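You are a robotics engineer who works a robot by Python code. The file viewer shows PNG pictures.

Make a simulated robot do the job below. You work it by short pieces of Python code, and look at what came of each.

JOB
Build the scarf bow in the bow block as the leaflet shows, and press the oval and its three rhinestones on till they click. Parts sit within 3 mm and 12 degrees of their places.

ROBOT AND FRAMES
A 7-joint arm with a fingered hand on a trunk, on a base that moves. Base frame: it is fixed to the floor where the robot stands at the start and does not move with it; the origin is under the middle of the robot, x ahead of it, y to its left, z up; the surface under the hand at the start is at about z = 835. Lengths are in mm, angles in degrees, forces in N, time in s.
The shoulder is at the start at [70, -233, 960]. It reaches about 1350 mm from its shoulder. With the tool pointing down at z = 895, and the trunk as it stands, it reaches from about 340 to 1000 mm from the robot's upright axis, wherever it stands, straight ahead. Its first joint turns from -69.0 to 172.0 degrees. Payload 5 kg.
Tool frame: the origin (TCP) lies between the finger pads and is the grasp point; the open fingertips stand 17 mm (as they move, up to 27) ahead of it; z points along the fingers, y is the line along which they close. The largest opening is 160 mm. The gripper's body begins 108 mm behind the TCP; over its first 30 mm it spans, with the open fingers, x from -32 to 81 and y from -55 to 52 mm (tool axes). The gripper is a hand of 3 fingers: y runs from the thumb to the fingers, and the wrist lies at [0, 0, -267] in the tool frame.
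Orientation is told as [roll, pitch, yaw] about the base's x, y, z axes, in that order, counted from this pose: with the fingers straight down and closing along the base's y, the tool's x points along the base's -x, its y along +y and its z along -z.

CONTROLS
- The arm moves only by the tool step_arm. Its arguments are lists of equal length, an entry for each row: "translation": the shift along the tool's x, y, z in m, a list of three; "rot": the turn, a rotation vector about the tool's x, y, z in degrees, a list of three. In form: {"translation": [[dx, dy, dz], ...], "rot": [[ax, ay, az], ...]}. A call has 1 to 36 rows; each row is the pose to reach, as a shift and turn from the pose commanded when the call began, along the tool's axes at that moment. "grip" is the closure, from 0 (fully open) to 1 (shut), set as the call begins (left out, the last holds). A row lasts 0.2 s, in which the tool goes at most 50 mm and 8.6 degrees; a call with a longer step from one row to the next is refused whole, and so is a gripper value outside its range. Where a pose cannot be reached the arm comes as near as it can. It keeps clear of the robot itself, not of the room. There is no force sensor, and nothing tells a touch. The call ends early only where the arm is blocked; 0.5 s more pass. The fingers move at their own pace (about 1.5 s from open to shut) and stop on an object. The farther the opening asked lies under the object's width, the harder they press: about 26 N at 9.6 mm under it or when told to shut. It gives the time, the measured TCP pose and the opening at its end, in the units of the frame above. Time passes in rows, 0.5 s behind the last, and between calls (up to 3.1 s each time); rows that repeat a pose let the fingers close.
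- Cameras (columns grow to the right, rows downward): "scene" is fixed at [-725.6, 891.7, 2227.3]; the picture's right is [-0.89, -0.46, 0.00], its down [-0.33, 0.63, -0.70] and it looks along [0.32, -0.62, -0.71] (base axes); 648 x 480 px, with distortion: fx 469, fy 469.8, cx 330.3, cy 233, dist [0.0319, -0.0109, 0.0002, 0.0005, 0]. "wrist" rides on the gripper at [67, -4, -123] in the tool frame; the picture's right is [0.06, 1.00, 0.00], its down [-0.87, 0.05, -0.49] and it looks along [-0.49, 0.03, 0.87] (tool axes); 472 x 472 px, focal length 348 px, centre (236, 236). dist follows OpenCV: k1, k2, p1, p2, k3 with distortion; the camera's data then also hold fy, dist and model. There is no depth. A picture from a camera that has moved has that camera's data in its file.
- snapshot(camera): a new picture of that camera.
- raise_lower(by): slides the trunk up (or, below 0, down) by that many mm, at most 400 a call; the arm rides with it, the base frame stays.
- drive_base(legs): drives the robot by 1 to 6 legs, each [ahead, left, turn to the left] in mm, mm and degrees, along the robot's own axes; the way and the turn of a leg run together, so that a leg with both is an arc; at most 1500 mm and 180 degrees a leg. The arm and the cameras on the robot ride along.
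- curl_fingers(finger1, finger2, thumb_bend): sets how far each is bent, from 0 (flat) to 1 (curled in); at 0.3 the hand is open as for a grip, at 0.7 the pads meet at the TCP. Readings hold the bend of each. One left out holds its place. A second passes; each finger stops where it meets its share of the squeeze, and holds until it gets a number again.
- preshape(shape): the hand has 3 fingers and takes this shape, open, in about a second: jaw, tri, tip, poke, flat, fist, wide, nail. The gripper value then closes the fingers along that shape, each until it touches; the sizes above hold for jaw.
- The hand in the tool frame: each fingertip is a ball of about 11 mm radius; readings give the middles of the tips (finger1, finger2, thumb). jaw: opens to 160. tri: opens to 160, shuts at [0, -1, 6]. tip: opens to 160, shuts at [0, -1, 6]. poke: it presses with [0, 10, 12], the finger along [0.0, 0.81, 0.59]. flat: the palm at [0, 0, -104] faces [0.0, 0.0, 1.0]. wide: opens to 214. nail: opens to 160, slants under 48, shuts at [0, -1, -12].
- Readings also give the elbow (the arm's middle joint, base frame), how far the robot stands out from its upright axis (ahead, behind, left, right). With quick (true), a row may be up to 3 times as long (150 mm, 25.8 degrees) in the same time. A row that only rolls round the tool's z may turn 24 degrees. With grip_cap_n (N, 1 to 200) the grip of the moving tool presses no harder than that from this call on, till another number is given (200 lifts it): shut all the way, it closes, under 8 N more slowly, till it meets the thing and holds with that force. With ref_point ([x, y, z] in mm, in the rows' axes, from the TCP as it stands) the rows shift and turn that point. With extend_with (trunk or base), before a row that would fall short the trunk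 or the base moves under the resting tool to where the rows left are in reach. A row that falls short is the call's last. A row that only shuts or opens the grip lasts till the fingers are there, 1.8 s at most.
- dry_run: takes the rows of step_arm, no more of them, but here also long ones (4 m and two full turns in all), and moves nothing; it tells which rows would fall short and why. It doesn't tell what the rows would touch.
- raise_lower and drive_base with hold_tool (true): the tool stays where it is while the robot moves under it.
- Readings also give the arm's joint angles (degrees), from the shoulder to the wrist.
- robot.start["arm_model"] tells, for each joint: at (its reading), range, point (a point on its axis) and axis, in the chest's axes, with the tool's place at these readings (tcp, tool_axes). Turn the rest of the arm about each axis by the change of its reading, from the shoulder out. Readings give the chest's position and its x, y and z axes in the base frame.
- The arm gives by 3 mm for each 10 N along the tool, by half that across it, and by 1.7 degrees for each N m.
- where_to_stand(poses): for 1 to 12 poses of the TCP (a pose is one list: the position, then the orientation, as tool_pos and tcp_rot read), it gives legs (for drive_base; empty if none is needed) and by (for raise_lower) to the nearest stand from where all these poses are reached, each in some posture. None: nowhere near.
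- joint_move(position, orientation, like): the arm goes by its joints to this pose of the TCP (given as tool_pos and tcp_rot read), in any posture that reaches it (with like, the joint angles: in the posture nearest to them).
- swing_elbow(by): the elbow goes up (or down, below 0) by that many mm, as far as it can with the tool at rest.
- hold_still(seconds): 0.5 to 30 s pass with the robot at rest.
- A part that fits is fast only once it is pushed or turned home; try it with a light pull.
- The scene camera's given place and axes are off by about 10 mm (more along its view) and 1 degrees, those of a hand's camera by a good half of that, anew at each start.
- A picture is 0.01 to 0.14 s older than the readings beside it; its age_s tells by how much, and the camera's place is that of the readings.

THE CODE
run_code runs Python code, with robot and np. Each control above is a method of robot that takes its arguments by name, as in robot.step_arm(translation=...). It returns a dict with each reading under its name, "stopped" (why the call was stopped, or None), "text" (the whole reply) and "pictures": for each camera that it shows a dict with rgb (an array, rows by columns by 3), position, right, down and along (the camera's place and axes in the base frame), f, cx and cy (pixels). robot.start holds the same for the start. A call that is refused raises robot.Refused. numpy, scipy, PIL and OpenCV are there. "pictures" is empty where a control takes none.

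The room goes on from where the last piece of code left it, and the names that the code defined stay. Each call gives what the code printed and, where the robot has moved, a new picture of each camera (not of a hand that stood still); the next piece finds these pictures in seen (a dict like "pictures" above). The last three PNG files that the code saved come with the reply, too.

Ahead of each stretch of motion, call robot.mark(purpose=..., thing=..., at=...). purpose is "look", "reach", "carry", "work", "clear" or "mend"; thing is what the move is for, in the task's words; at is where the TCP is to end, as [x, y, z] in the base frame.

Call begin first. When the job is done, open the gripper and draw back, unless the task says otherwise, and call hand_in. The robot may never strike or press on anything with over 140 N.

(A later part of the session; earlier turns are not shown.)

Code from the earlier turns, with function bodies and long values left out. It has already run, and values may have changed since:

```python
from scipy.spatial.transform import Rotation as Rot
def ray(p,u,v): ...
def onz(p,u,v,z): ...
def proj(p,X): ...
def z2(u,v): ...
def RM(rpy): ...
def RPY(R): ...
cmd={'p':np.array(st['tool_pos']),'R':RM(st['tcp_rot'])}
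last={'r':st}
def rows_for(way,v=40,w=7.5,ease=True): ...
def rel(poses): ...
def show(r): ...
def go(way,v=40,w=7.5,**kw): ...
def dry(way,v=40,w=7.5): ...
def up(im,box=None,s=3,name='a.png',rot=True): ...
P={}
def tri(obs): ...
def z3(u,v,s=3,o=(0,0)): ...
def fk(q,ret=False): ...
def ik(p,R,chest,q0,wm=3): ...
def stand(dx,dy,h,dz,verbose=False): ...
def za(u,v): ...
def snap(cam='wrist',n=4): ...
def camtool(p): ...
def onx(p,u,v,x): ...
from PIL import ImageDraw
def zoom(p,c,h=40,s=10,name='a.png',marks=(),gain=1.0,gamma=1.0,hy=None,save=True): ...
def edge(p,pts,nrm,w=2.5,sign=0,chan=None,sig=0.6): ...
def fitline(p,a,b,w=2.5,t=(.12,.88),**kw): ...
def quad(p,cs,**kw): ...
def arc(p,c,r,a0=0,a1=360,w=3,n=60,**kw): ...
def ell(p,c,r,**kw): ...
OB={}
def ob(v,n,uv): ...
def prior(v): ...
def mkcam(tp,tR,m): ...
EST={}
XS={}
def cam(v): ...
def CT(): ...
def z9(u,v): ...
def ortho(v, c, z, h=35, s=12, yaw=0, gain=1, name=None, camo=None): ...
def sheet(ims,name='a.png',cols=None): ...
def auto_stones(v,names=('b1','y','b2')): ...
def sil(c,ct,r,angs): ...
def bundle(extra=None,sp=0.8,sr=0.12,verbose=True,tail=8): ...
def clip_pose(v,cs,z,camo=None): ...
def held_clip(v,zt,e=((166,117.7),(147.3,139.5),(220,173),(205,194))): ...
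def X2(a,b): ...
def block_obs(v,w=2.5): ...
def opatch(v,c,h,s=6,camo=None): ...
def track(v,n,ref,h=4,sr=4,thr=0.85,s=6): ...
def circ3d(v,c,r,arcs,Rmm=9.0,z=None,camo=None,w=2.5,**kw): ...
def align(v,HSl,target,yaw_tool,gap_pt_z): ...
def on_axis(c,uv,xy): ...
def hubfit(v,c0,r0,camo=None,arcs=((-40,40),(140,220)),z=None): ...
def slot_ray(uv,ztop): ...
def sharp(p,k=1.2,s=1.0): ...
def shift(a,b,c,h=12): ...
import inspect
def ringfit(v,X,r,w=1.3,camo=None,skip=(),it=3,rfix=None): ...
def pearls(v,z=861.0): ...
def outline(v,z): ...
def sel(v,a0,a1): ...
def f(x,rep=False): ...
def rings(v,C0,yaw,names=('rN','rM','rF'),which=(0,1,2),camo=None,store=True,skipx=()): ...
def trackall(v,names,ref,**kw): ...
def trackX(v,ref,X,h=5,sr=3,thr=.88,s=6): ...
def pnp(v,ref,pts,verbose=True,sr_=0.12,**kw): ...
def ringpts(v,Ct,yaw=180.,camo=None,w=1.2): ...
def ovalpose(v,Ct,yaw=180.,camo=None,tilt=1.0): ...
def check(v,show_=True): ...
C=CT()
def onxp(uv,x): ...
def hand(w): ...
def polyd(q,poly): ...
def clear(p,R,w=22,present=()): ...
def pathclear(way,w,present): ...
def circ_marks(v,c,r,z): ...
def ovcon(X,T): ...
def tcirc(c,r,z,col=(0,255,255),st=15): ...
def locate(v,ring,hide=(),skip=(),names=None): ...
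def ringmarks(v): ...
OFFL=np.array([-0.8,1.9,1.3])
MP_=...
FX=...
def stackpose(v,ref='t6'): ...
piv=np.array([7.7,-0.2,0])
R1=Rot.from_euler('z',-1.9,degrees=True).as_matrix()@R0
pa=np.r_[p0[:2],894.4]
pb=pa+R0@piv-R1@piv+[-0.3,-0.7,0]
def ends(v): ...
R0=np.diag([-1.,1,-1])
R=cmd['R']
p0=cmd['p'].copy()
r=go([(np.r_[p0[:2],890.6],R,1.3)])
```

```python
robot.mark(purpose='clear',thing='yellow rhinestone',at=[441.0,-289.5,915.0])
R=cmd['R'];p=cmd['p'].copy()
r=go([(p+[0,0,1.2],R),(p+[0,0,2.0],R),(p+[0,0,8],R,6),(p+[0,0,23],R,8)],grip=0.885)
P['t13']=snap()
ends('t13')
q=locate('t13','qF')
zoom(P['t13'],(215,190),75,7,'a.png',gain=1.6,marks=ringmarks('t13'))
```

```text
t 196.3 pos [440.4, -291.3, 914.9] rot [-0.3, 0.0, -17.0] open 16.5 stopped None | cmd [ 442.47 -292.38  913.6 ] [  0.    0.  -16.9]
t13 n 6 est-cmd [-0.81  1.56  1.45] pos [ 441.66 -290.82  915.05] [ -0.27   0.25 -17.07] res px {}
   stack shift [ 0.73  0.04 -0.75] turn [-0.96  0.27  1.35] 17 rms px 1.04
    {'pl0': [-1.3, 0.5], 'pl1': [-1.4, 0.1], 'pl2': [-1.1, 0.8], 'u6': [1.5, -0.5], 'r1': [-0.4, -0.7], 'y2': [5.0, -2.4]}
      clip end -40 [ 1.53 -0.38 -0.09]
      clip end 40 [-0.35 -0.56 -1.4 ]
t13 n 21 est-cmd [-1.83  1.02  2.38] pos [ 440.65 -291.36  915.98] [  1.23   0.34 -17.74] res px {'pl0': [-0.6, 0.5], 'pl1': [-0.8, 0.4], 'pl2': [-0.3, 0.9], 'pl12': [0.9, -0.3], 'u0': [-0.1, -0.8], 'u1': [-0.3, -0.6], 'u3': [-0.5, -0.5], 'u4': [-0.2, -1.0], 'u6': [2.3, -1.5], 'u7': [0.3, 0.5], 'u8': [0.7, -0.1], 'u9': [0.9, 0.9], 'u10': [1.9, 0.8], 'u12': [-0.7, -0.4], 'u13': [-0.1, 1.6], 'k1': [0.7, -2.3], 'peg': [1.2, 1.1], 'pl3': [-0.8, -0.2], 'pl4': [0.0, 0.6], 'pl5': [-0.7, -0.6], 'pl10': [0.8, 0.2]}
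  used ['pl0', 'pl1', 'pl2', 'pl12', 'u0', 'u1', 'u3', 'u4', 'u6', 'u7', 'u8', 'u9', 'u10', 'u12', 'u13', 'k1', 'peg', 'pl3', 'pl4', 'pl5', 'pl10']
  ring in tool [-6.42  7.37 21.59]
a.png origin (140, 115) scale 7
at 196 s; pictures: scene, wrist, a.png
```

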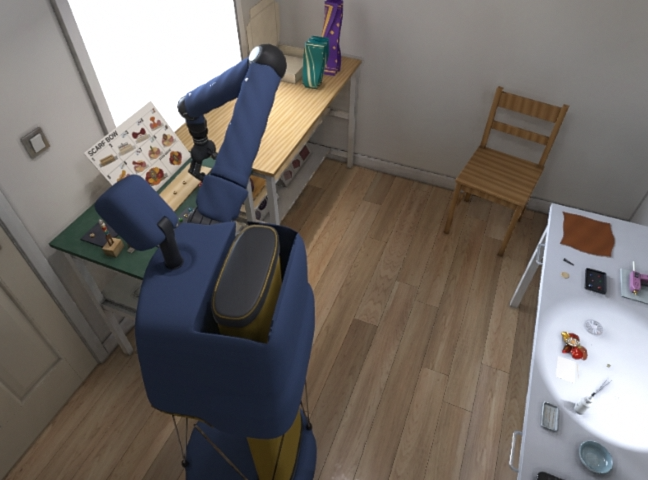

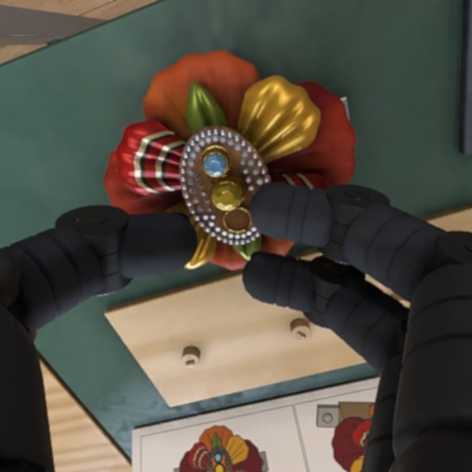

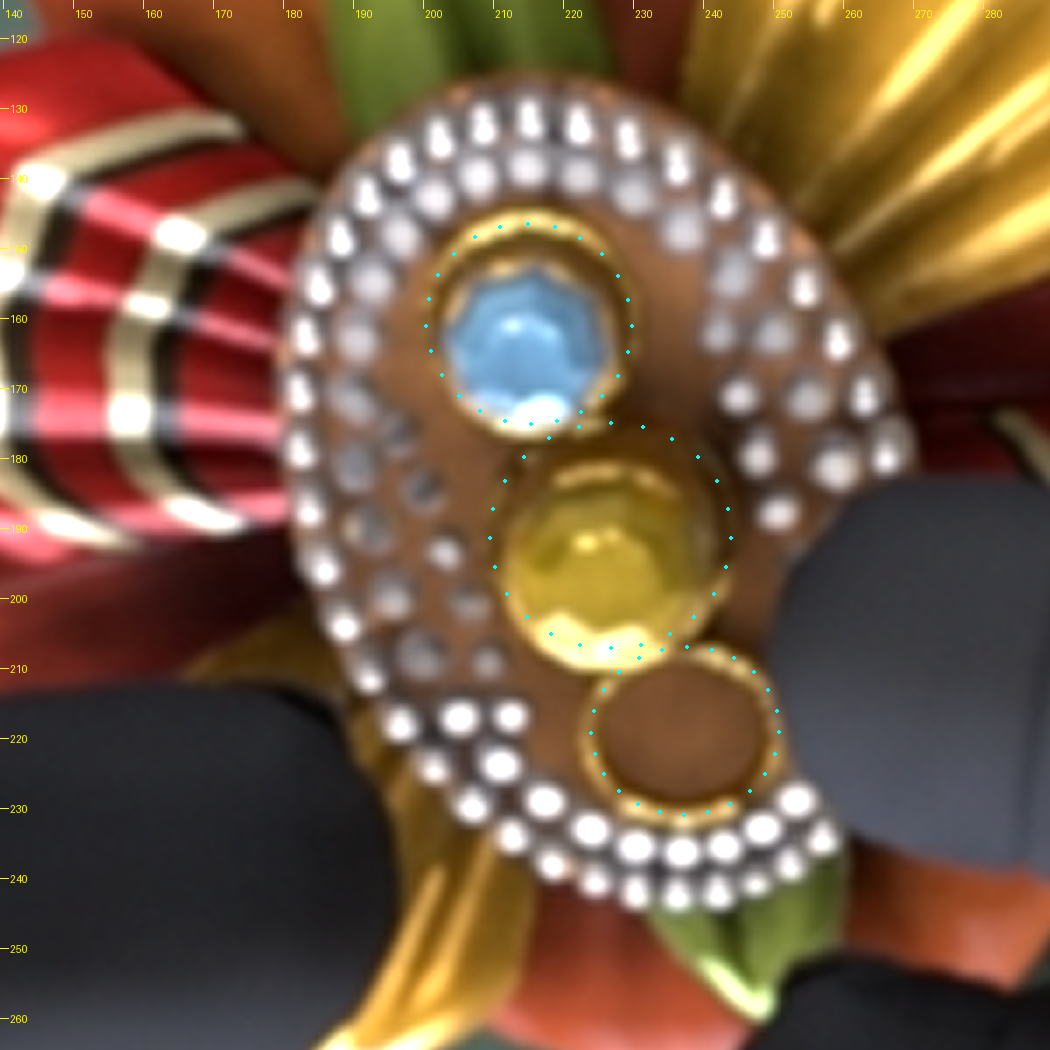

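```python
Rp=RM([0,0,-10]);SX=np.array([7.7,0.1,0]);g=np.r_[XS['b1'][:2],844.7]-Rp@SX-OFFL
way=[((590,-40,914),RM([0,0,-12]),46),((622,60,895),Rp,40),(g+[-1,-4,28],Rp,26),(g+[0,0,17],Rp,12)]
print(g,pathclear(way+[(g+OFFL,Rp)],18,()))
robot.mark(purpose='reach',thing='blue rhinestone',at=[float(g[0]),float(g[1]),845.0])
r=go(way)
P['w1']=snap()
auto_stones('w1',('b1',))
print(r['fingertips'])
up(np.clip(P['w1']['rgb']*1.3,0,255).astype(np.uint8),None,2,'a.png',rot=False)
tp,tR=prior('w1');print('b1 in tool (readings)',tR.T@(XS['b1']-tp),tp-cmd['p'])
bundle(extra=ovcon,tail=1,verbose=False)
tp,tR=EST['w1'];print('b1 in tool',tR.T@(XS['b1']-tp),tp,RPY(tR),tp-cmd['p'])
```

```text
[628.33  94.46 843.4 ] {'block': (21.7, 'f1', [628.0, 96.0, 845.0]), 'pin': (31.1, 'cam', [628.0, 96.0, 845.0]), 'peg': (23.6, 'f2', [628.0, 96.0, 845.0]), 'leaflet': (51.3, 'f2', [597.0, -17.0, 910.0])}
t 199.4 pos [629.2, 97.2, 862.8] rot [-0.2, 0.0, -10.1] open 16.5 stopped None | cmd [628.33  94.46 860.4 ] [  0.   0. -10.]
w1 b1 [221.77 197.22] [222.36 198.58] (24.5978946685791, 25.373828887939453)
[[15.4, 20.0, -12.4], [-15.0, 18.6, -11.4], [-0.8, -20.7, -12.7]]
b1 in tool (readings) [ 8.69 -0.57 12.04] [0.31 2.41 1.88]
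mount [ 2.19  4.18 -4.83  0.01  0.41  0.19 -0.04] +- [0.3  0.26 0.41 0.07 0.06 0.05 0.09] cost 188.7
b1 in tool [ 8.21 -0.31 11.74] [628.14  96.71 862.09] [ -0.16   0.03 -10.05] [-0.19  2.25  1.69]
at 199 s; pictures: scene, wrist, a.png
```

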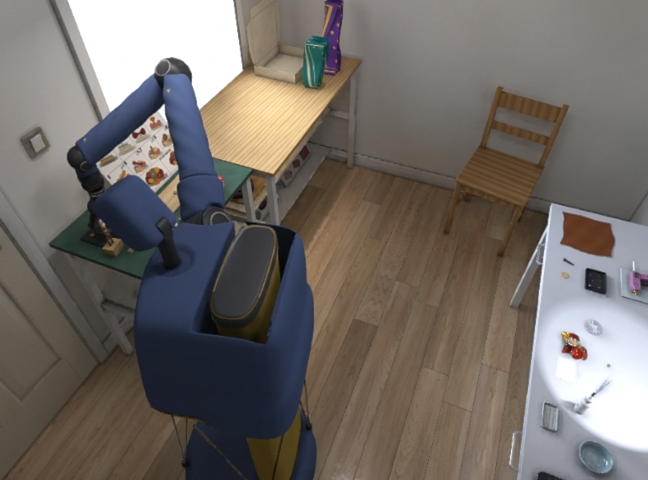

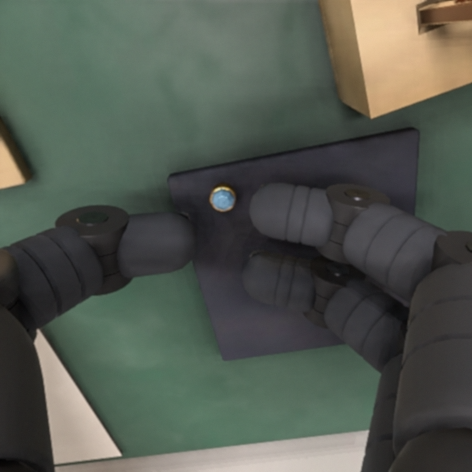

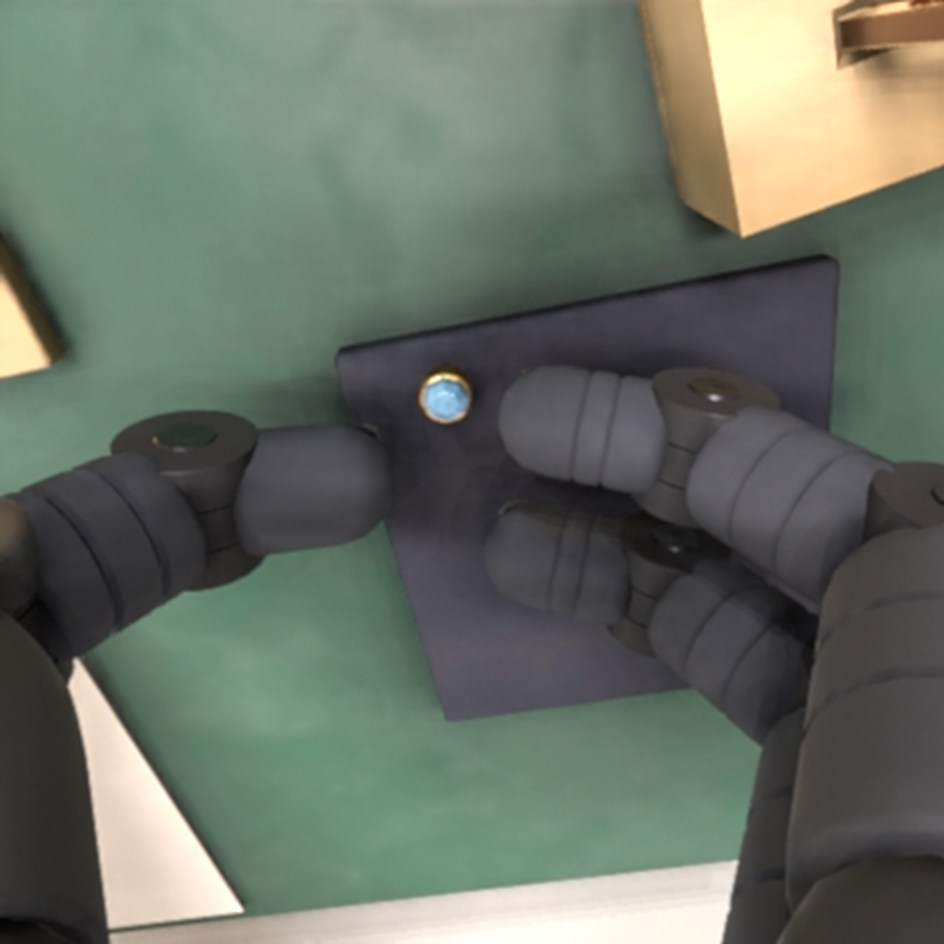

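```python
pnp('w1','t2',MP_,h=6,thr=.8)
tp,tR=EST['w1'];B1=onz(cam('w1'),*OB['b1']['w1'],850.2);print('b1',B1,XS['b1'],tR.T@(B1-tp))
p,Rp=align('w1',np.array([7.6,0.0,0]),B1,RPY(tR)[2],844.8);print(p,RPY(Rp))
r=go([(p+[0,0,6],Rp,12),(p,Rp,6)])
P['w2']=snap()
cw=cam('w1');MW={'b1':B1,'mA':onz(cw,171,177,842),'mB':onz(cw,416,131,842),'mD':onz(cw,224,359,842),'blk':onz(cw,371,117,875),'blk2':onz(cw,345,104,839),'slot':onz(cw,421,30,875),'brd':onz(cw,27,180,842),'lf':onz(cw,121,456,839)}
pnp('w2','w1',MW,h=6)
auto_stones('w2',('b1',))
tp,tR=EST['w2'];zr=(tR.T@(B1-tp))[2];print('b1 in tool',tR.T@(B1-tp),onz(C,*OB['b1']['w2'],zr))
```

```text
w1 n 3 est-cmd [0.54 1.91 0.01] pos [628.88  96.37 860.41] [-0.19  0.   -9.97] res px {}
b1 [620.09  97.58 850.2 ] [619.99  97.8  850.35] [ 8.86 -0.29 10.21]
[627.03  94.36 844.79] [  0.   0. -10.]
t 200.3 pos [627.6, 96.8, 845.9] rot [-0.1, 0.0, -10.1] open 16.5 stopped None | cmd [627.03  94.36 844.79] [  0.   0. -10.]
w2 n 6 est-cmd [0.1  1.9  0.08] pos [627.13  96.26 844.87] [-0.02  0.07 -9.96] res px {}
w2 b1 [222.66 218.21] [222.42 218.43] (25.729888916015625, 28.07767677307129)
b1 in tool [ 7.17  0.08 -5.32] [ 7.16  0.24 -5.32]
at 200 s; pictures: scene, wrist
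```

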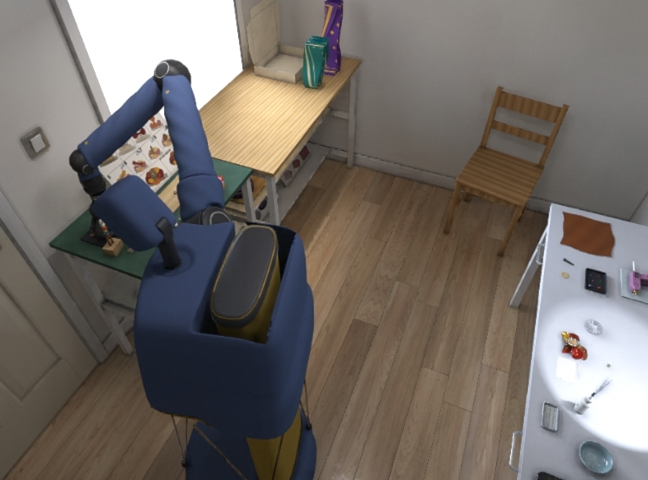

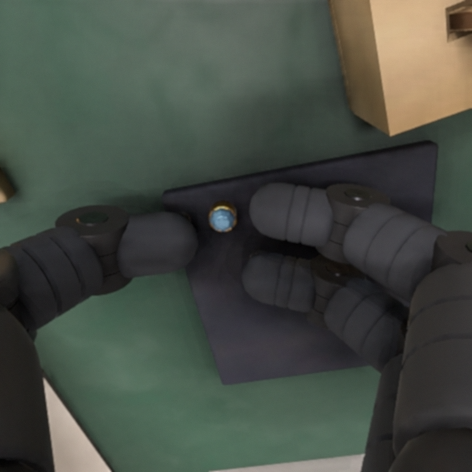

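```python
Rp=cmd['R'];p=cmd['p']+Rp@np.array([-0.6,0.1,0.4])
r=go([(p,Rp)]*6,grip=1.0,grip_cap_n=5)
P['w3']=snap()
print(r['fingertips'])
pnp('w3','w1',{k:v for k,v in MW.items() if k!='b1'},h=6)
sheet([zoom(P['s3'],(222,218),30,12,gain=1.8,save=False),zoom(P['w3'],(222,218),30,12,gain=1.8,save=False)],'a.png')
```

```text
t 202.2 pos [627.4, 96.6, 846.1] rot [-0.1, 0.0, -10.1] open 0.0 stopped None | cmd [627.64  94.35 844.39] [  0.   0. -10.]
[[15.2, 6.5, -13.1], [-15.3, 7.0, -11.8], [-0.3, -8.9, -14.1]]
w3 n 5 est-cmd [-0.73  1.73  0.64] pos [626.91  96.08 845.03] [-0.05  0.05 -9.96] res px {'blk2': [-0.6, -1.0]}
at 202 s; pictures: scene, wrist, a.png
```

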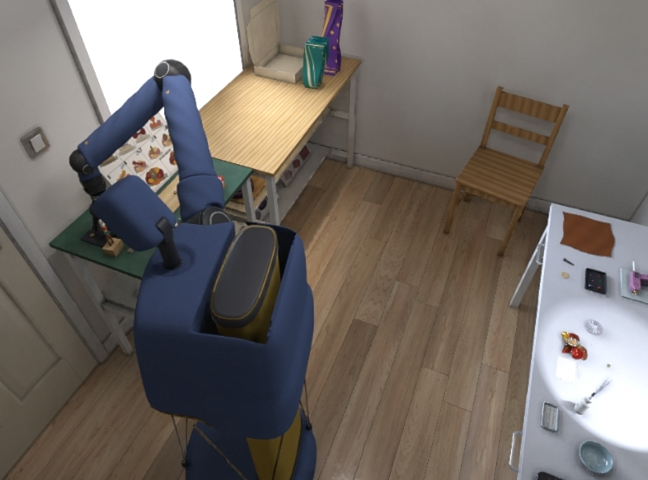

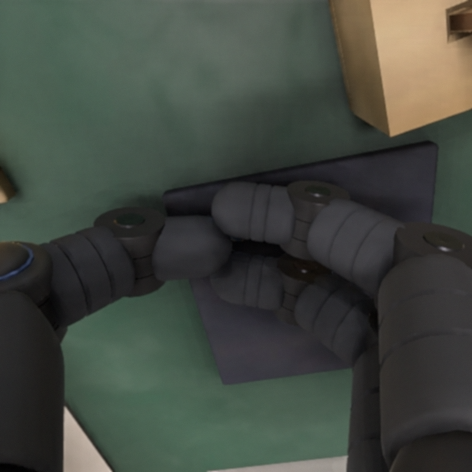

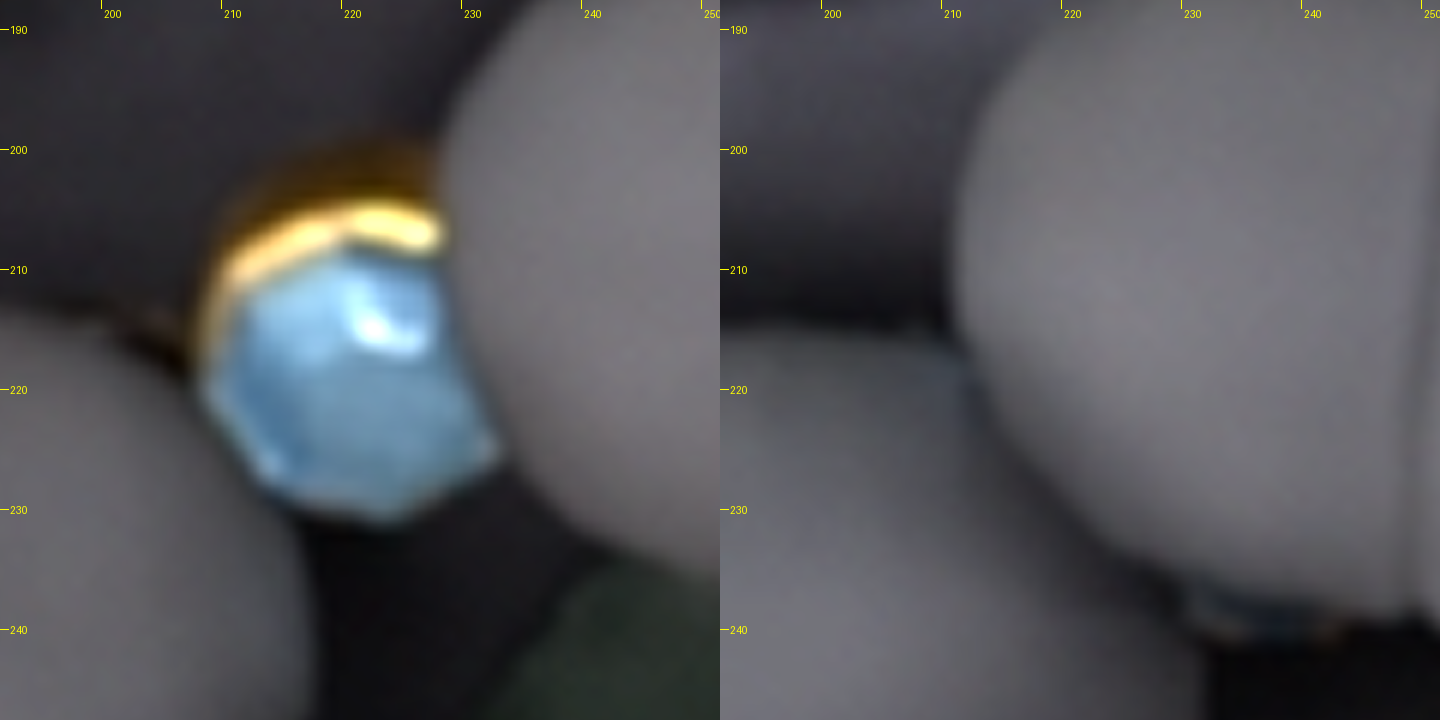

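```python
robot.mark(purpose='mend',thing='blue rhinestone',at=[633.0,101.0,845.0])
Rp=cmd['R'];p=cmd['p'].copy()
r=go([(p,Rp)],grip=0.88)
P['w4']=snap()
print(r['fingertips'])
zoom(P['w4'],(226,225),45,10,'a.png',gain=1.9)
```

```text
t 203.5 pos [627.4, 96.6, 846.2] rot [-0.1, 0.0, -10.1] open 17.7 stopped None | cmd [627.64  94.35 844.39] [  0.   0. -10.]
[[14.7, 20.6, -10.8], [-14.9, 19.8, -11.6], [0.2, -20.5, -13.4]]
a.png origin (181, 180) scale 10
at 203 s; pictures: scene, wrist, a.png
```

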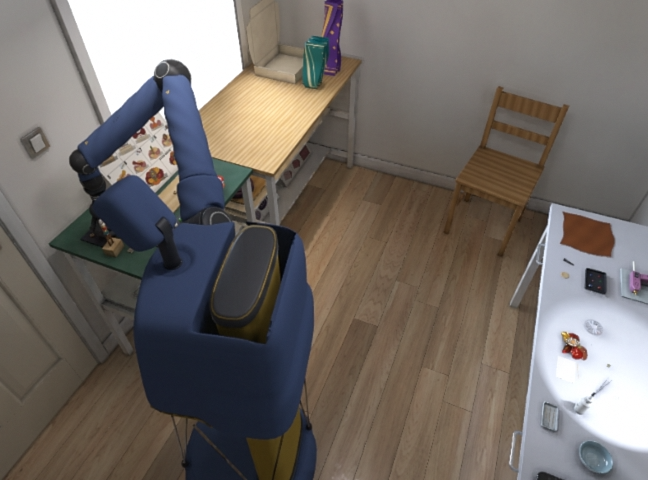

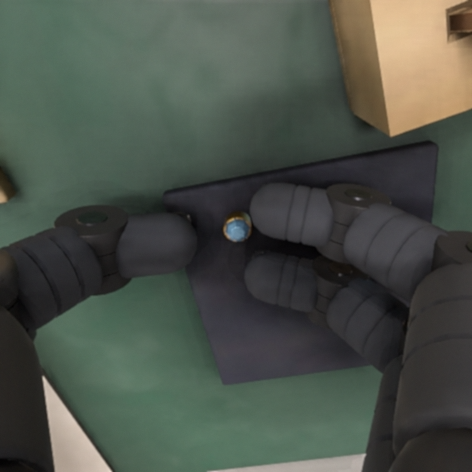

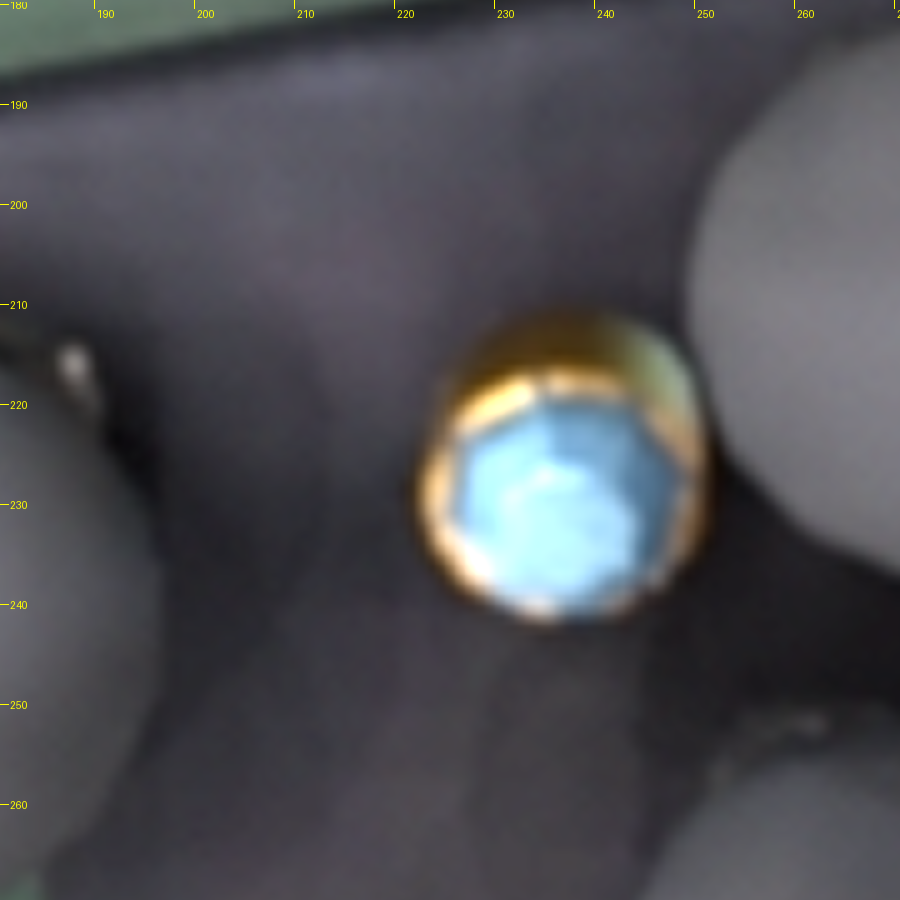

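```python
def corner(v,uv,l=14,dirs=None): return uv
views=['s1','s2','t1','t2','w1','w2','w4']
g0={'blkc':np.array([587.7,151.9,873.]),'mA':np.array([611,74,842.]),'mB':np.array([602,183,842.])}
g0['blkc']=tri([(cam('t2'),(308,119)),(cam('w1'),(371,117)),(cam('s1'),z3(677,157,2.5))])[0];print(g0)
ims=[]
for n in ['blkc','mA']:
    for v in views:
        uv=proj(cam(v),g0[n]);I=zoom(P[v],uv,10,13,gain=1.3 if n=='blkc' else 2.4,save=False,marks=[uv]);ImageDraw.Draw(I).text((200,240),v,fill=(255,0,0));ims.append(I)
sheet(ims,'a.png',7)
for v in ['w2','w4']:
    e=ell(P[v],OB['b1']['w2'] if v=='w2' else (236.5,229),13.5,w=3,chan=[1,1,1],sign=-1);print(v,e[0],e[1])
```

```text
{'blkc': array([587.35, 150.66, 874.29]), 'mA': array([611.,  74., 842.]), 'mB': array([602., 183., 842.])}
w2 [222.42 218.44] (25.729761123657227, 28.065343856811523)
w4 [237.24 228.83] (24.46827507019043, 28.286251068115234)
at 203 s; pictures: a.png
```

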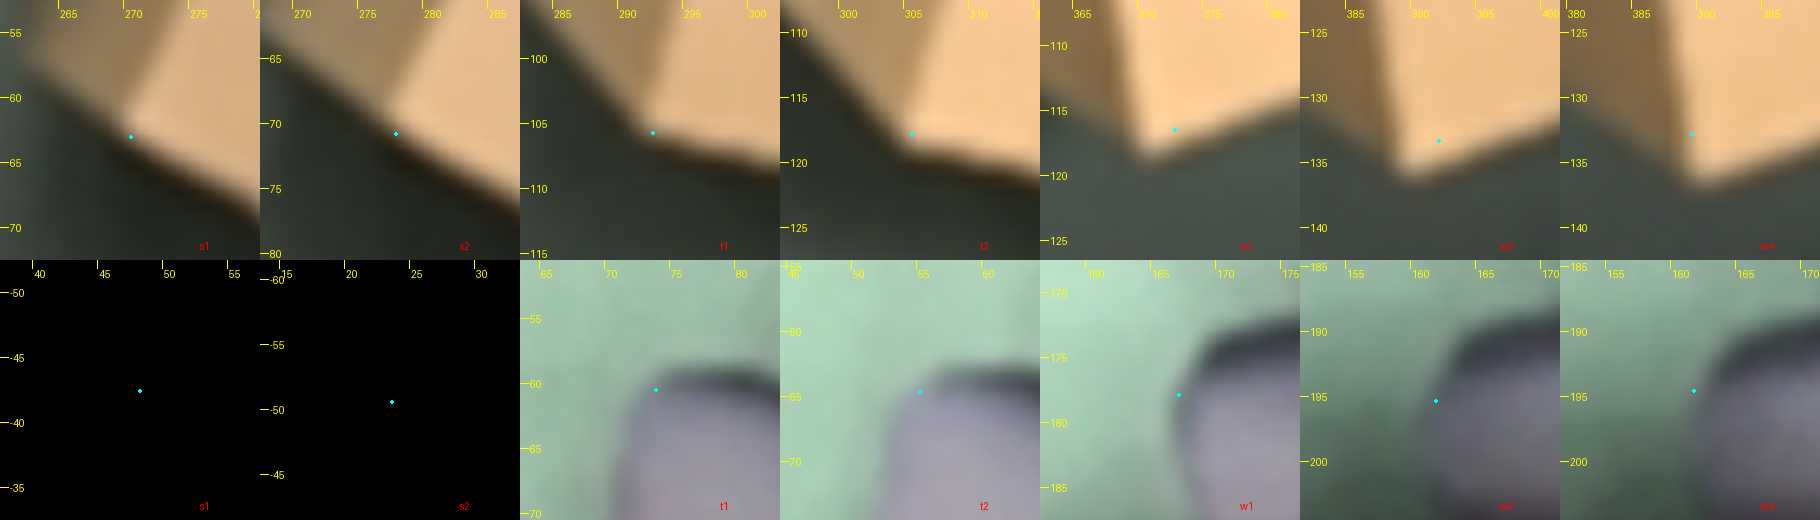

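```python
for v,uv in {'s1':(269.5,62.9),'s2':(277.2,70.5),'t1':(291.6,106.7),'t2':(304.6,119.1),'w1':(370.3,118.8),'w2':(389.3,136.6),'w4':(389.6,137.1)}.items(): ob(v,'blkc',uv)
XS['blkc']=g0['blkc']
for v,uv in {'t1':(72.3,59.0),'t2':(54.0,62.9),'w1':(167.2,176.6),'w2':(160.8,193.8),'w4':(161.0,194.1)}.items(): pass
EST['w4']=EST['w3']
cw=cam('w1')
for n in ['mA','mB','mD','brd','lf']:
    XS['m_'+n]=MW[n];OB['m_'+n]={};ob('w1','m_'+n,proj(cw,MW[n]))
    for v in ['w2','w4']:
        q=trackX(v,'w1',MW[n],h=6)
        if q is not None: ob(v,'m_'+n,q)
for n in ['m_mA','m_mB']:
    for v in ['t1','t2']:
        q=trackX(v,'w1',XS[n],h=7,thr=.8);print(n,v,q)
        if q is not None: ob(v,n,q)
bundle(extra=ovcon,tail=7)
for v in ['w1','w2','w4']: print(v,EST[v][0],prior(v)[0])
print(XS['b1'],XS['m_mA'],XS['m_mB'])
tp,tR=EST['w2'];print('w2 b1 in tool',tR.T@(XS['b1']-tp))
tp,tR=EST['w4'];B1=onz(cam('w4'),236.7,229.0,XS['b1'][2]);print('now',B1,tR.T@(B1-tp))
```

```text
m_mA t1 [79.05 62.25]
m_mA t2 [61.36 66.65]
m_mB t1 None
m_mB t2 None
mount [ 2.23  4.15 -4.84 -0.    0.41  0.19 -0.03] +- [0.29 0.26 0.4  0.07 0.06 0.05 0.09] cost 190.7
tabc [816.59 262.57 833.3 ] max err 1.2 hi
leafBR [ 673.59 -444.6   841.68] max err 1.3 y9
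grid1 [ 664.   -285.08  847.02] max err 1.1 leaf
yhub [549.11 -24.23 854.98] max err 1.2 c1
phub [ 574.02 -265.34  854.65] max err 1.1 b4
post [ 433.81 -286.37  888.02] max err 1.1 b5
s3 est-cmd [-0.88  2.14  1.2 ] [-0.29 -0.2  -0.12]
s4 est-cmd [-0.89  1.81  0.12] [-0.28 -0.16 -0.12]
t1 est-cmd [-0.88  2.14  1.41] [-0.28 -0.07 -0.28]
t2 est-cmd [-0.75  1.21  0.51] [-0.28 -0.03 -0.36]
w1 est-cmd [0.06 2.18 1.33] [-0.15  0.07 -0.06]
w2 est-cmd [-0.4   2.2   1.16] [-0.08  0.05 -0.03]
w4 est-cmd [-1.18  2.09  1.66] [-0.09  0.02 -0.04]
w1 [628.4   96.64 861.73] [628.64  96.87 862.28]
w2 [626.64  96.56 845.95] [627.25  96.72 845.58]
w4 [626.47  96.44 846.05] [627.07  96.52 845.89]
[620.03  97.81 850.45] [611.07  75.46 840.87] [603.65 183.2  838.61]
w2 b1 in tool [ 6.73  0.08 -4.49]
now [625.34 102.87 850.45] [ 2.24  6.13 -4.4 ]
at 203 s; pictures: none, as the robot has not moved
```

```python
Rp=cmd['R'];p=cmd['p']+Rp@np.array([2.24-7.9,6.1,1.2])
r=go([(p,Rp,4.5)])
P['w5']=snap()
cw=cam('w4');MW={n:XS[n] for n in ['m_mA','m_mB','m_mD','m_lf','blkc']};MW['b1']=B1
pnp('w5','w4',MW,h=6)
e=ell(P['w5'],proj(cam('w5'),B1),13.5,w=3,chan=[1,1,1],sign=-1);print(e[0],e[1])
tp,tR=EST['w5'];zr=(tR.T@(B1-tp))[2];print('b1 in tool',tR.T@(B1-tp),onz(C,*e[0],zr))
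zoom(P['w5'],(222,220),45,8,'a.png',gain=1.9)
```

```text
t 204.4 pos [633.3, 100.8, 843.8] rot [-0.1, 0.0, -10.1] open 18.3 stopped None | cmd [634.28  99.38 843.19] [  0.   0. -10.]
w5 n 4 est-cmd [-0.59  1.16  1.25] pos [633.69 100.54 844.44] [ -0.08   0.03 -10.05] res px {}
[224.5  215.78] (26.321056365966797, 28.44047737121582)
b1 in tool [ 8.63  0.83 -6.  ] [ 8.71  1.   -6.  ]
a.png origin (177, 175) scale 8
at 204 s; pictures: scene, wrist, a.png
```

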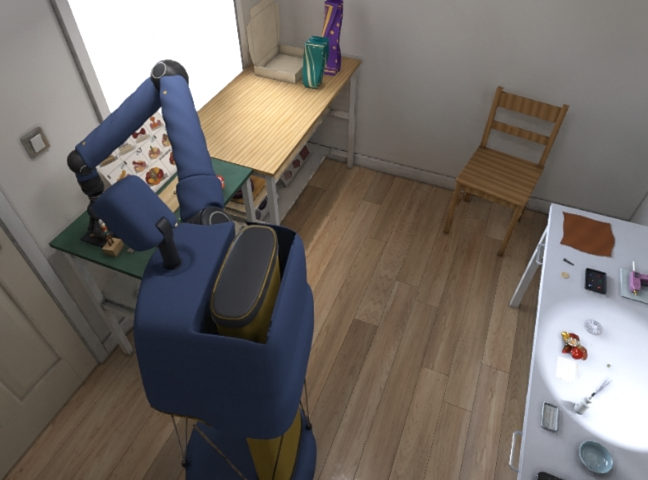

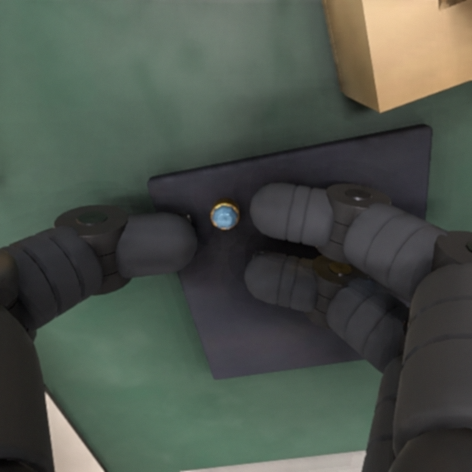

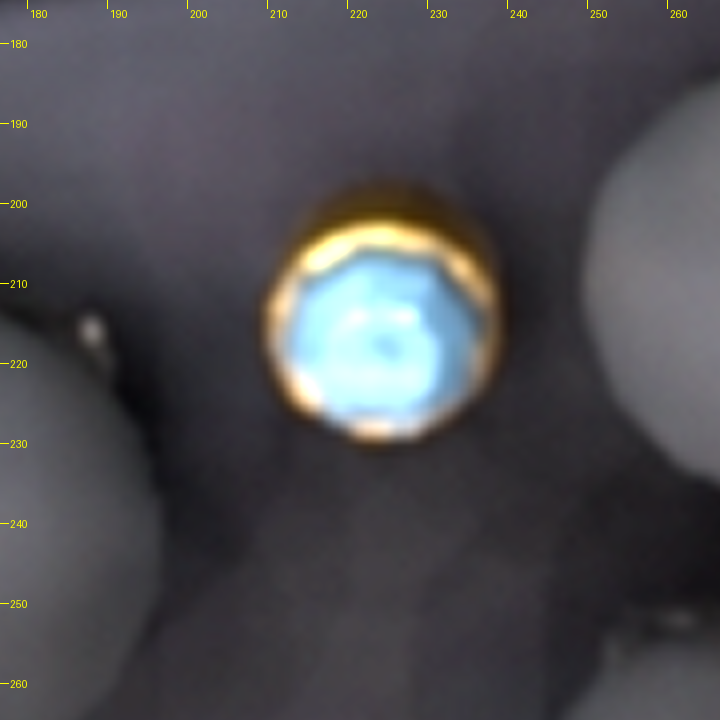

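```python
Rp=cmd['R'];p=cmd['p']+Rp@np.array([0.65,0.9,0.0])
r=go([(p,Rp)])
P['w6']=snap()
pnp('w6','w4',MW,h=6)
e=ell(P['w6'],proj(cam('w6'),B1),13.5,w=3,chan=[1,1,1],sign=-1);print(e[0],e[1])
tp,tR=EST['w6'];zr=(tR.T@(B1-tp))[2];print('b1 in tool',tR.T@(B1-tp),onz(C,*e[0],zr))
```

```text
t 205.0 pos [632.6, 101.1, 843.4] rot [-0.1, 0.0, -10.1] open 18.3 stopped None | cmd [633.79 100.38 843.19] [  0.   0. -10.]
w6 n 5 est-cmd [-1.01  1.6   0.94] pos [632.78 101.98 844.14] [  0.03  -0.06 -10.1 ] res px {'m_mA': [1.4, -0.9], 'b1': [-0.9, 0.6]}
[221.47 218.18] (25.912311553955078, 28.44202423095703)
b1 in tool [ 7.48 -0.42 -6.32] [ 7.75 -0.14 -6.32]
at 205 s; pictures: scene, wrist
```

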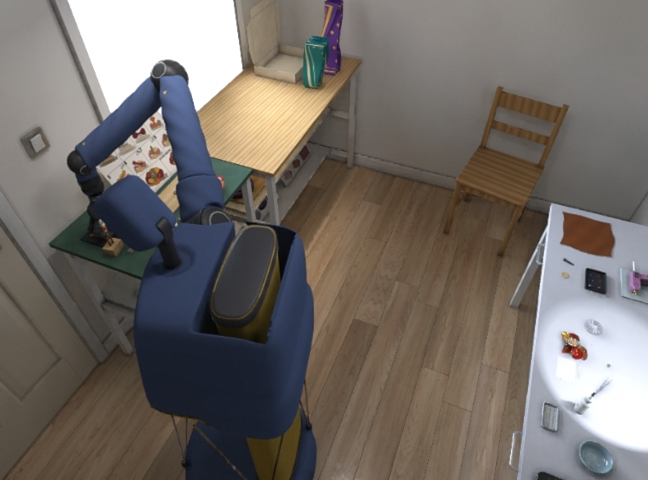

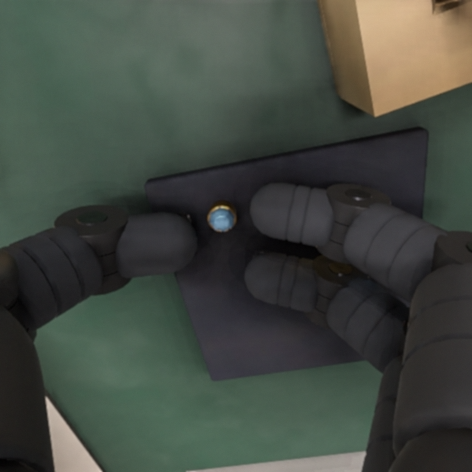

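```python
robot.mark(purpose='reach',thing='blue rhinestone',at=[632.8,102.0,844.2])
Rp=cmd['R'];p=cmd['p'].copy()
r=go([(p,Rp)],grip=1.0,grip_cap_n=5)
P['w7']=snap()
print(r['fingertips'])
sheet([zoom(P['s3'],(222,218),30,12,gain=1.8,save=False),zoom(P['w7'],(222,218),30,12,gain=1.8,save=False)],'a.png')
```

```text
t 206.3 pos [632.6, 101.0, 843.3] rot [-0.1, 0.0, -10.1] open 1.7 stopped None | cmd [633.79 100.38 843.19] [  0.   0. -10.]
[[15.2, 12.1, -10.9], [-15.2, 9.3, -11.9], [-0.5, -13.6, -12.8]]
at 206 s; pictures: scene, wrist, a.png
```

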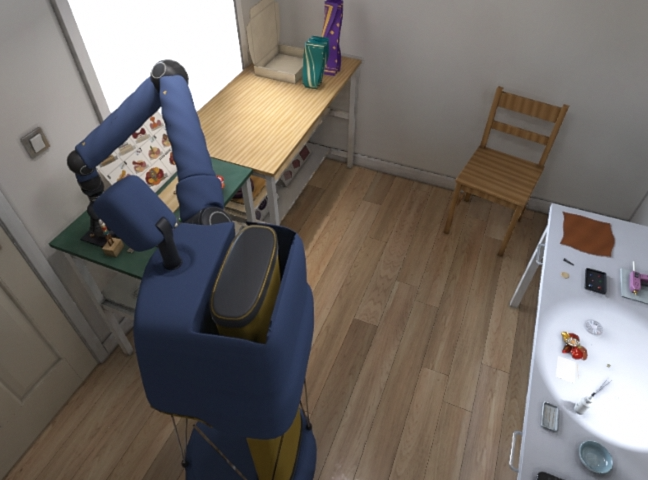

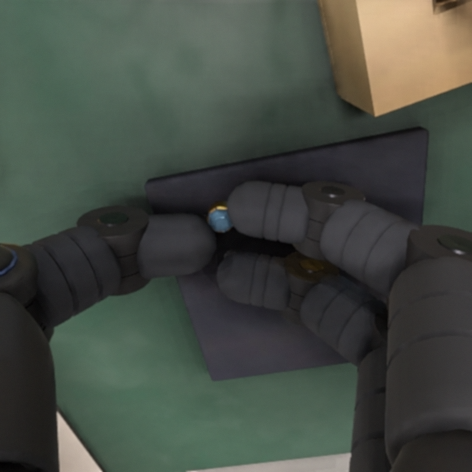

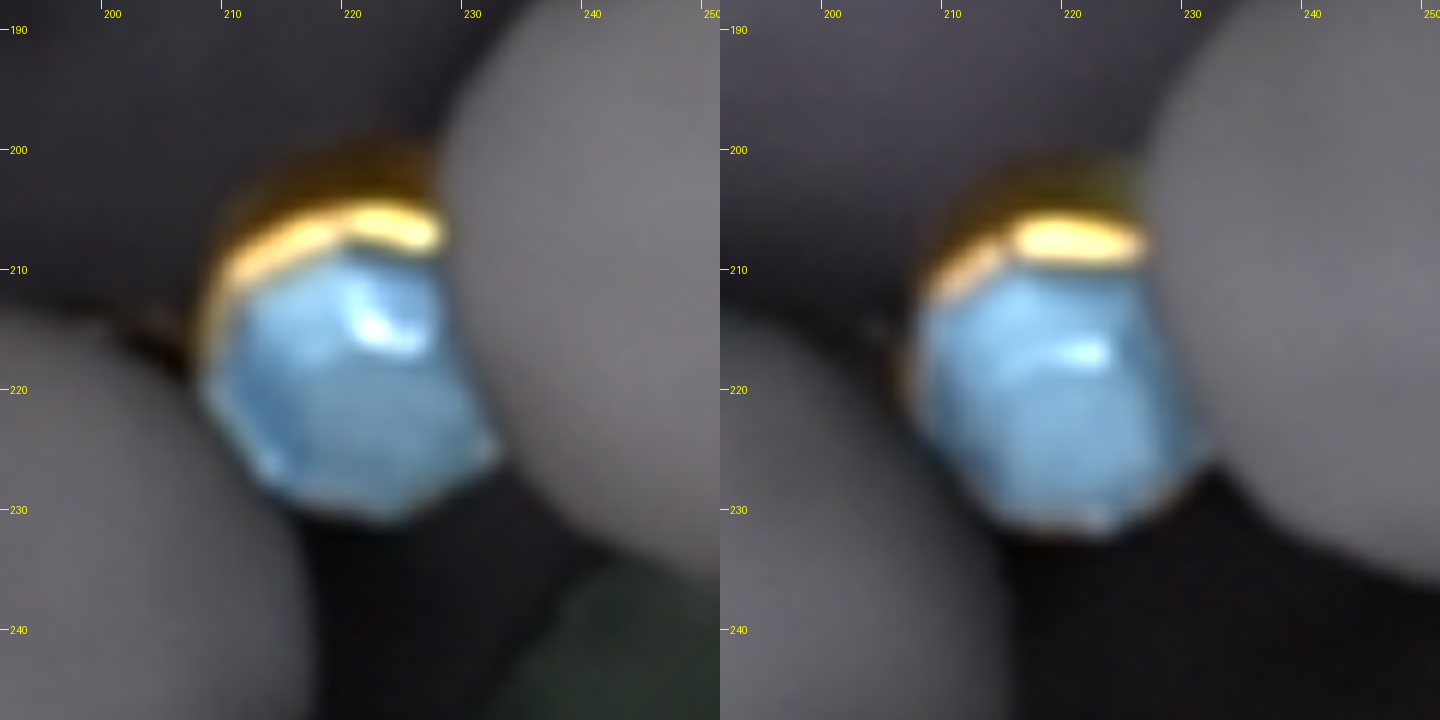

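```python
robot.mark(purpose='carry',thing='blue rhinestone',at=[456.0,-288.5,894.0])
Rp=cmd['R'];p=cmd['p']+[0,0,8]
r=go([(p,Rp,2.7)])
P['w8']=snap()
print(r['fingertips'],shift('w7','w8',(218,218),10))
BT=onz(C,220.2,218.9,-6.2);print(BT)
sheet([zoom(P[v],(222,215),25,15,gain=2.0,save=False,marks=tcirc(BT,5.55,BT[2])+tcirc(BT,5.5,BT[2]+6.5,(255,0,0))) for v in['w7','w8']],'a.png')
# new reference for the bow: the picture after the yellow stone was let go
pnp('t13','t6',{k:FX[k] for k in('peg','k1','bc','bc2','lf','lt')},h=7,sr=4,thr=.9);c13=cam('t13')
XF,r_,uvF,m,sd=ringfit('t13',XS['qF']+[0.7,0,0],6.46,skip=[(184.8,40),(95,40)],rfix=6.46);print('F',XF,m,sd)
XN,r_,uvN,m,sd=ringfit('t13',XS['qN']+[0.7,0,0],6.46,skip=[(4.8,95)],rfix=6.46);print('N',XN,m,sd,np.linalg.norm(XF-XN),np.degrees(np.arctan2(*(XF-XN)[[1,0]])))
```

```text
t 207.3 pos [634.0, 102.0, 851.9] rot [-0.1, 0.0, -10.2] open 1.2 stopped None | cmd [633.79 100.38 851.19] [  0.   0. -10.]
[[15.2, 12.1, -10.9], [-15.4, 8.7, -12.6], [-0.5, -13.6, -12.8]] (array([ 1.12, -0.06]), 0.92)
[ 7.35 -0.62 -6.2 ]
t13 n 6 est-cmd [-0.82  1.55  1.44] pos [ 441.66 -290.82  915.04] [ -0.27   0.25 -17.07] res px {}
F [ 449.47 -285.91  894.53] 31 0.0776671734372214
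N [ 419.27 -288.36  894.54] 23 0.0917852761433806 30.295141487234915 4.636438083217082
at 207 s; pictures: scene, wrist, a.png
```

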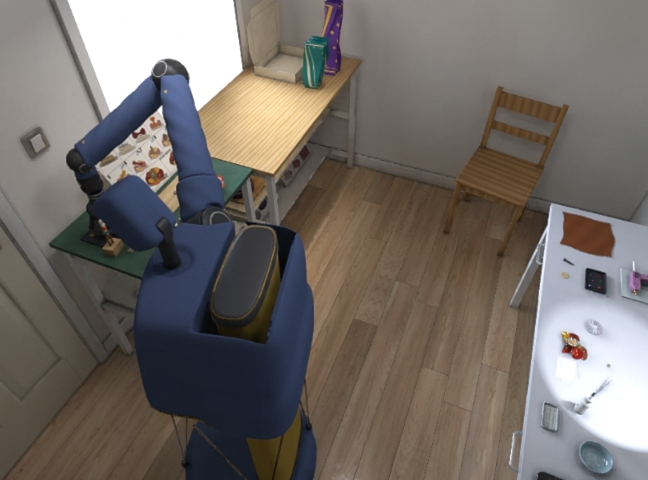

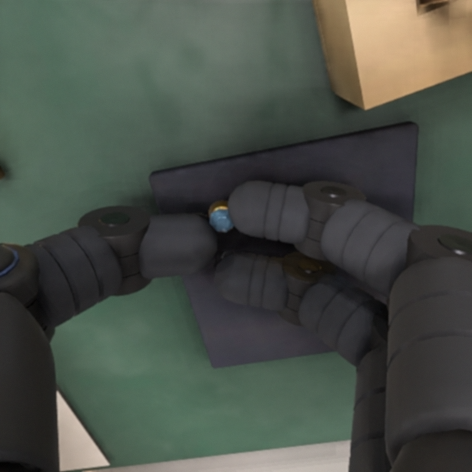

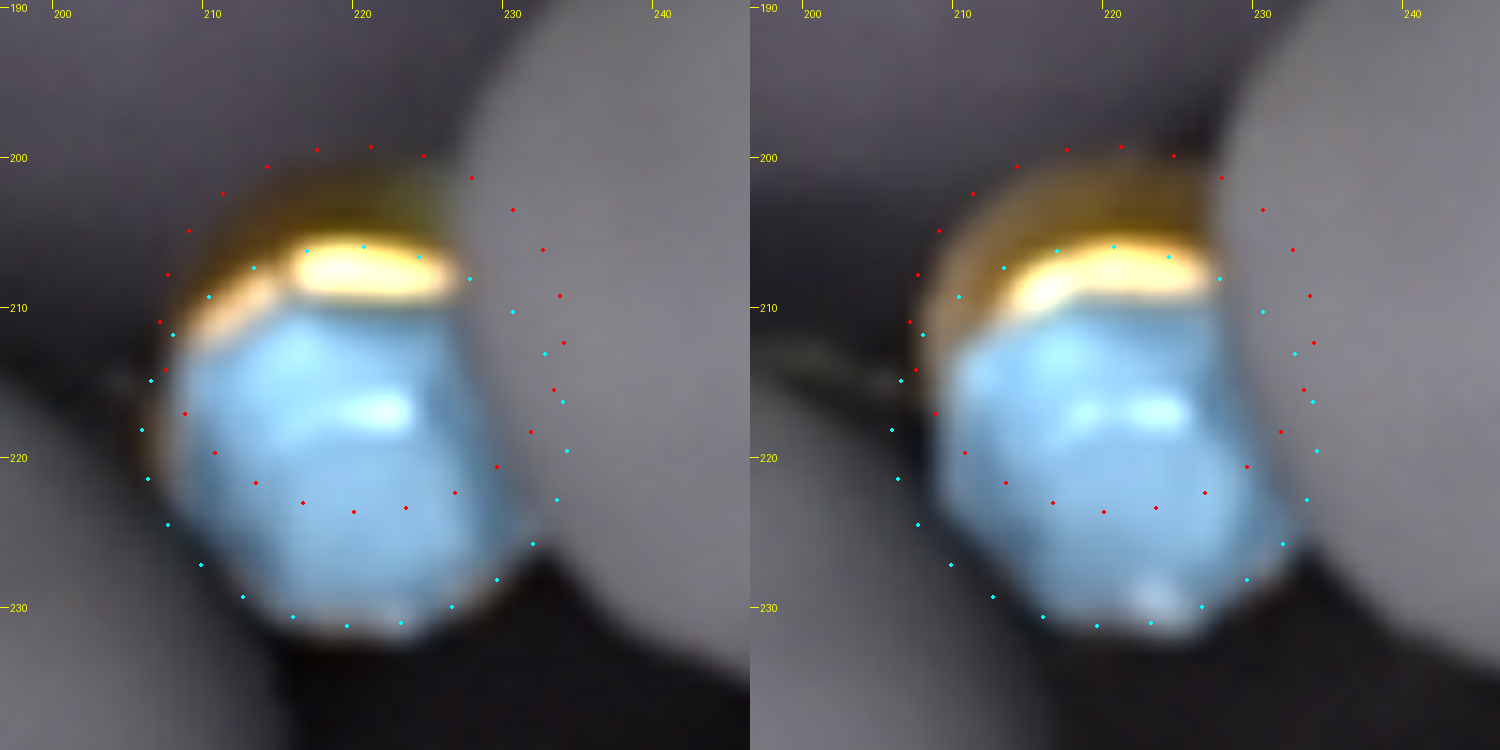

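```python
BT=onz(C,221.5,219.0,-6.2);BB=np.array([7.2,-0.45,0.7])
Rp=RM([0,0,-19]);OB_=np.array([-1.2,2.2,1.5])
hov=np.r_[XF[:2],892.8+5.5]-Rp@BB-OB_;print(hov)
way=[(cmd['p']+[0,-1,18],cmd['R'],9),((624,62,898),RM([0,0,-11]),24),((592,-40,914),RM([0,0,-15]),38),(hov+[20,30,17],Rp,44),(hov+[3,4,10],Rp,20),(hov,Rp,6)]
print(pathclear(way[:3],2,()))
r=go(way)
P['w9']=snap()
print(r['fingertips'],shift('w8','w9',(218,218),10))
OM=(XF+XN)/2;Ro=Rot.from_euler('z',4.64,degrees=True).as_matrix()
S2={f'pl{i}':OM+Ro@np.array([a,b,-1.0]) for i,(a,b) in enumerate([(-26,0),(-23,9),(-23,-9),(-15,14.5),(-15,-14.5),(-5,-16),(4,-15),(-6,15)])}
S2['blue']=np.r_[XN[:2],900.5]
for n,(uv,z) in {'a1':((146,141),889),'a2':((165,148),886),'a3':((158,173),886),'a4':((194,85),884),'a5':((225,53),874),'a6':((275,78),884),'a7':((319,115),884),'a8':((146,100),874),'a9':((353,140),871)}.items(): S2[n]=onz(c13,*uv,z)
for k in('peg','k1','bc','bc2','lf','lt'): S2[k]=FX[k]
XS['qF'],XS['qN'],XS['qM']=XF.copy(),XN.copy(),OM.copy()
def locate2(v):
    uv=pnp(v,'t13',S2,h=4,sr=3,thr=.86);print('  used',list(uv));tp,tR=EST[v];q=tR.T@(XF-tp);print('  ring in tool',q);return q
q=locate2('w9')
zoom(P['w9'],(215,200),55,9,'b.png',gain=1.7,marks=tcirc(BT,5.55,BT[2],(255,0,0))+ringmarks('w9'))
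```

```text
[ 457.62 -290.03  897.5 ]
{'block': (27.4, 'f1', [634.0, 100.0, 856.0]), 'pin': (28.1, 'cam', [634.0, 100.0, 856.0]), 'peg': (26.9, 'f2', [634.0, 100.0, 856.0]), 'leaflet': (48.5, 'f2', [602.0, -8.0, 909.0])}
t 211.8 pos [454.8, -286.9, 898.8] rot [-0.4, 0.0, -19.3] open 1.2 stopped None | cmd [ 457.62 -290.03  897.5 ] [  0.   0. -19.]
[[15.2, 12.1, -10.9], [-15.4, 8.7, -12.6], [-0.5, -13.6, -12.8]] None
w9 n 22 est-cmd [-2.08  1.81  1.34] pos [ 455.54 -288.22  898.84] [ -0.38   0.31 -19.45] res px {'a3': [-0.3, -1.0], 'a6': [1.0, 0.4], 'a7': [0.2, 1.0]}
  used ['pl0', 'pl1', 'pl2', 'pl3', 'pl4', 'pl5', 'pl7', 'blue', 'a1', 'a2', 'a3', 'a4', 'a5', 'a6', 'a7', 'a8', 'a9', 'peg', 'bc', 'bc2', 'lf', 'lt']
  ring in tool [6.47 0.18 4.35]
b.png origin (160, 145) scale 9
at 212 s; pictures: scene, wrist, b.png
```

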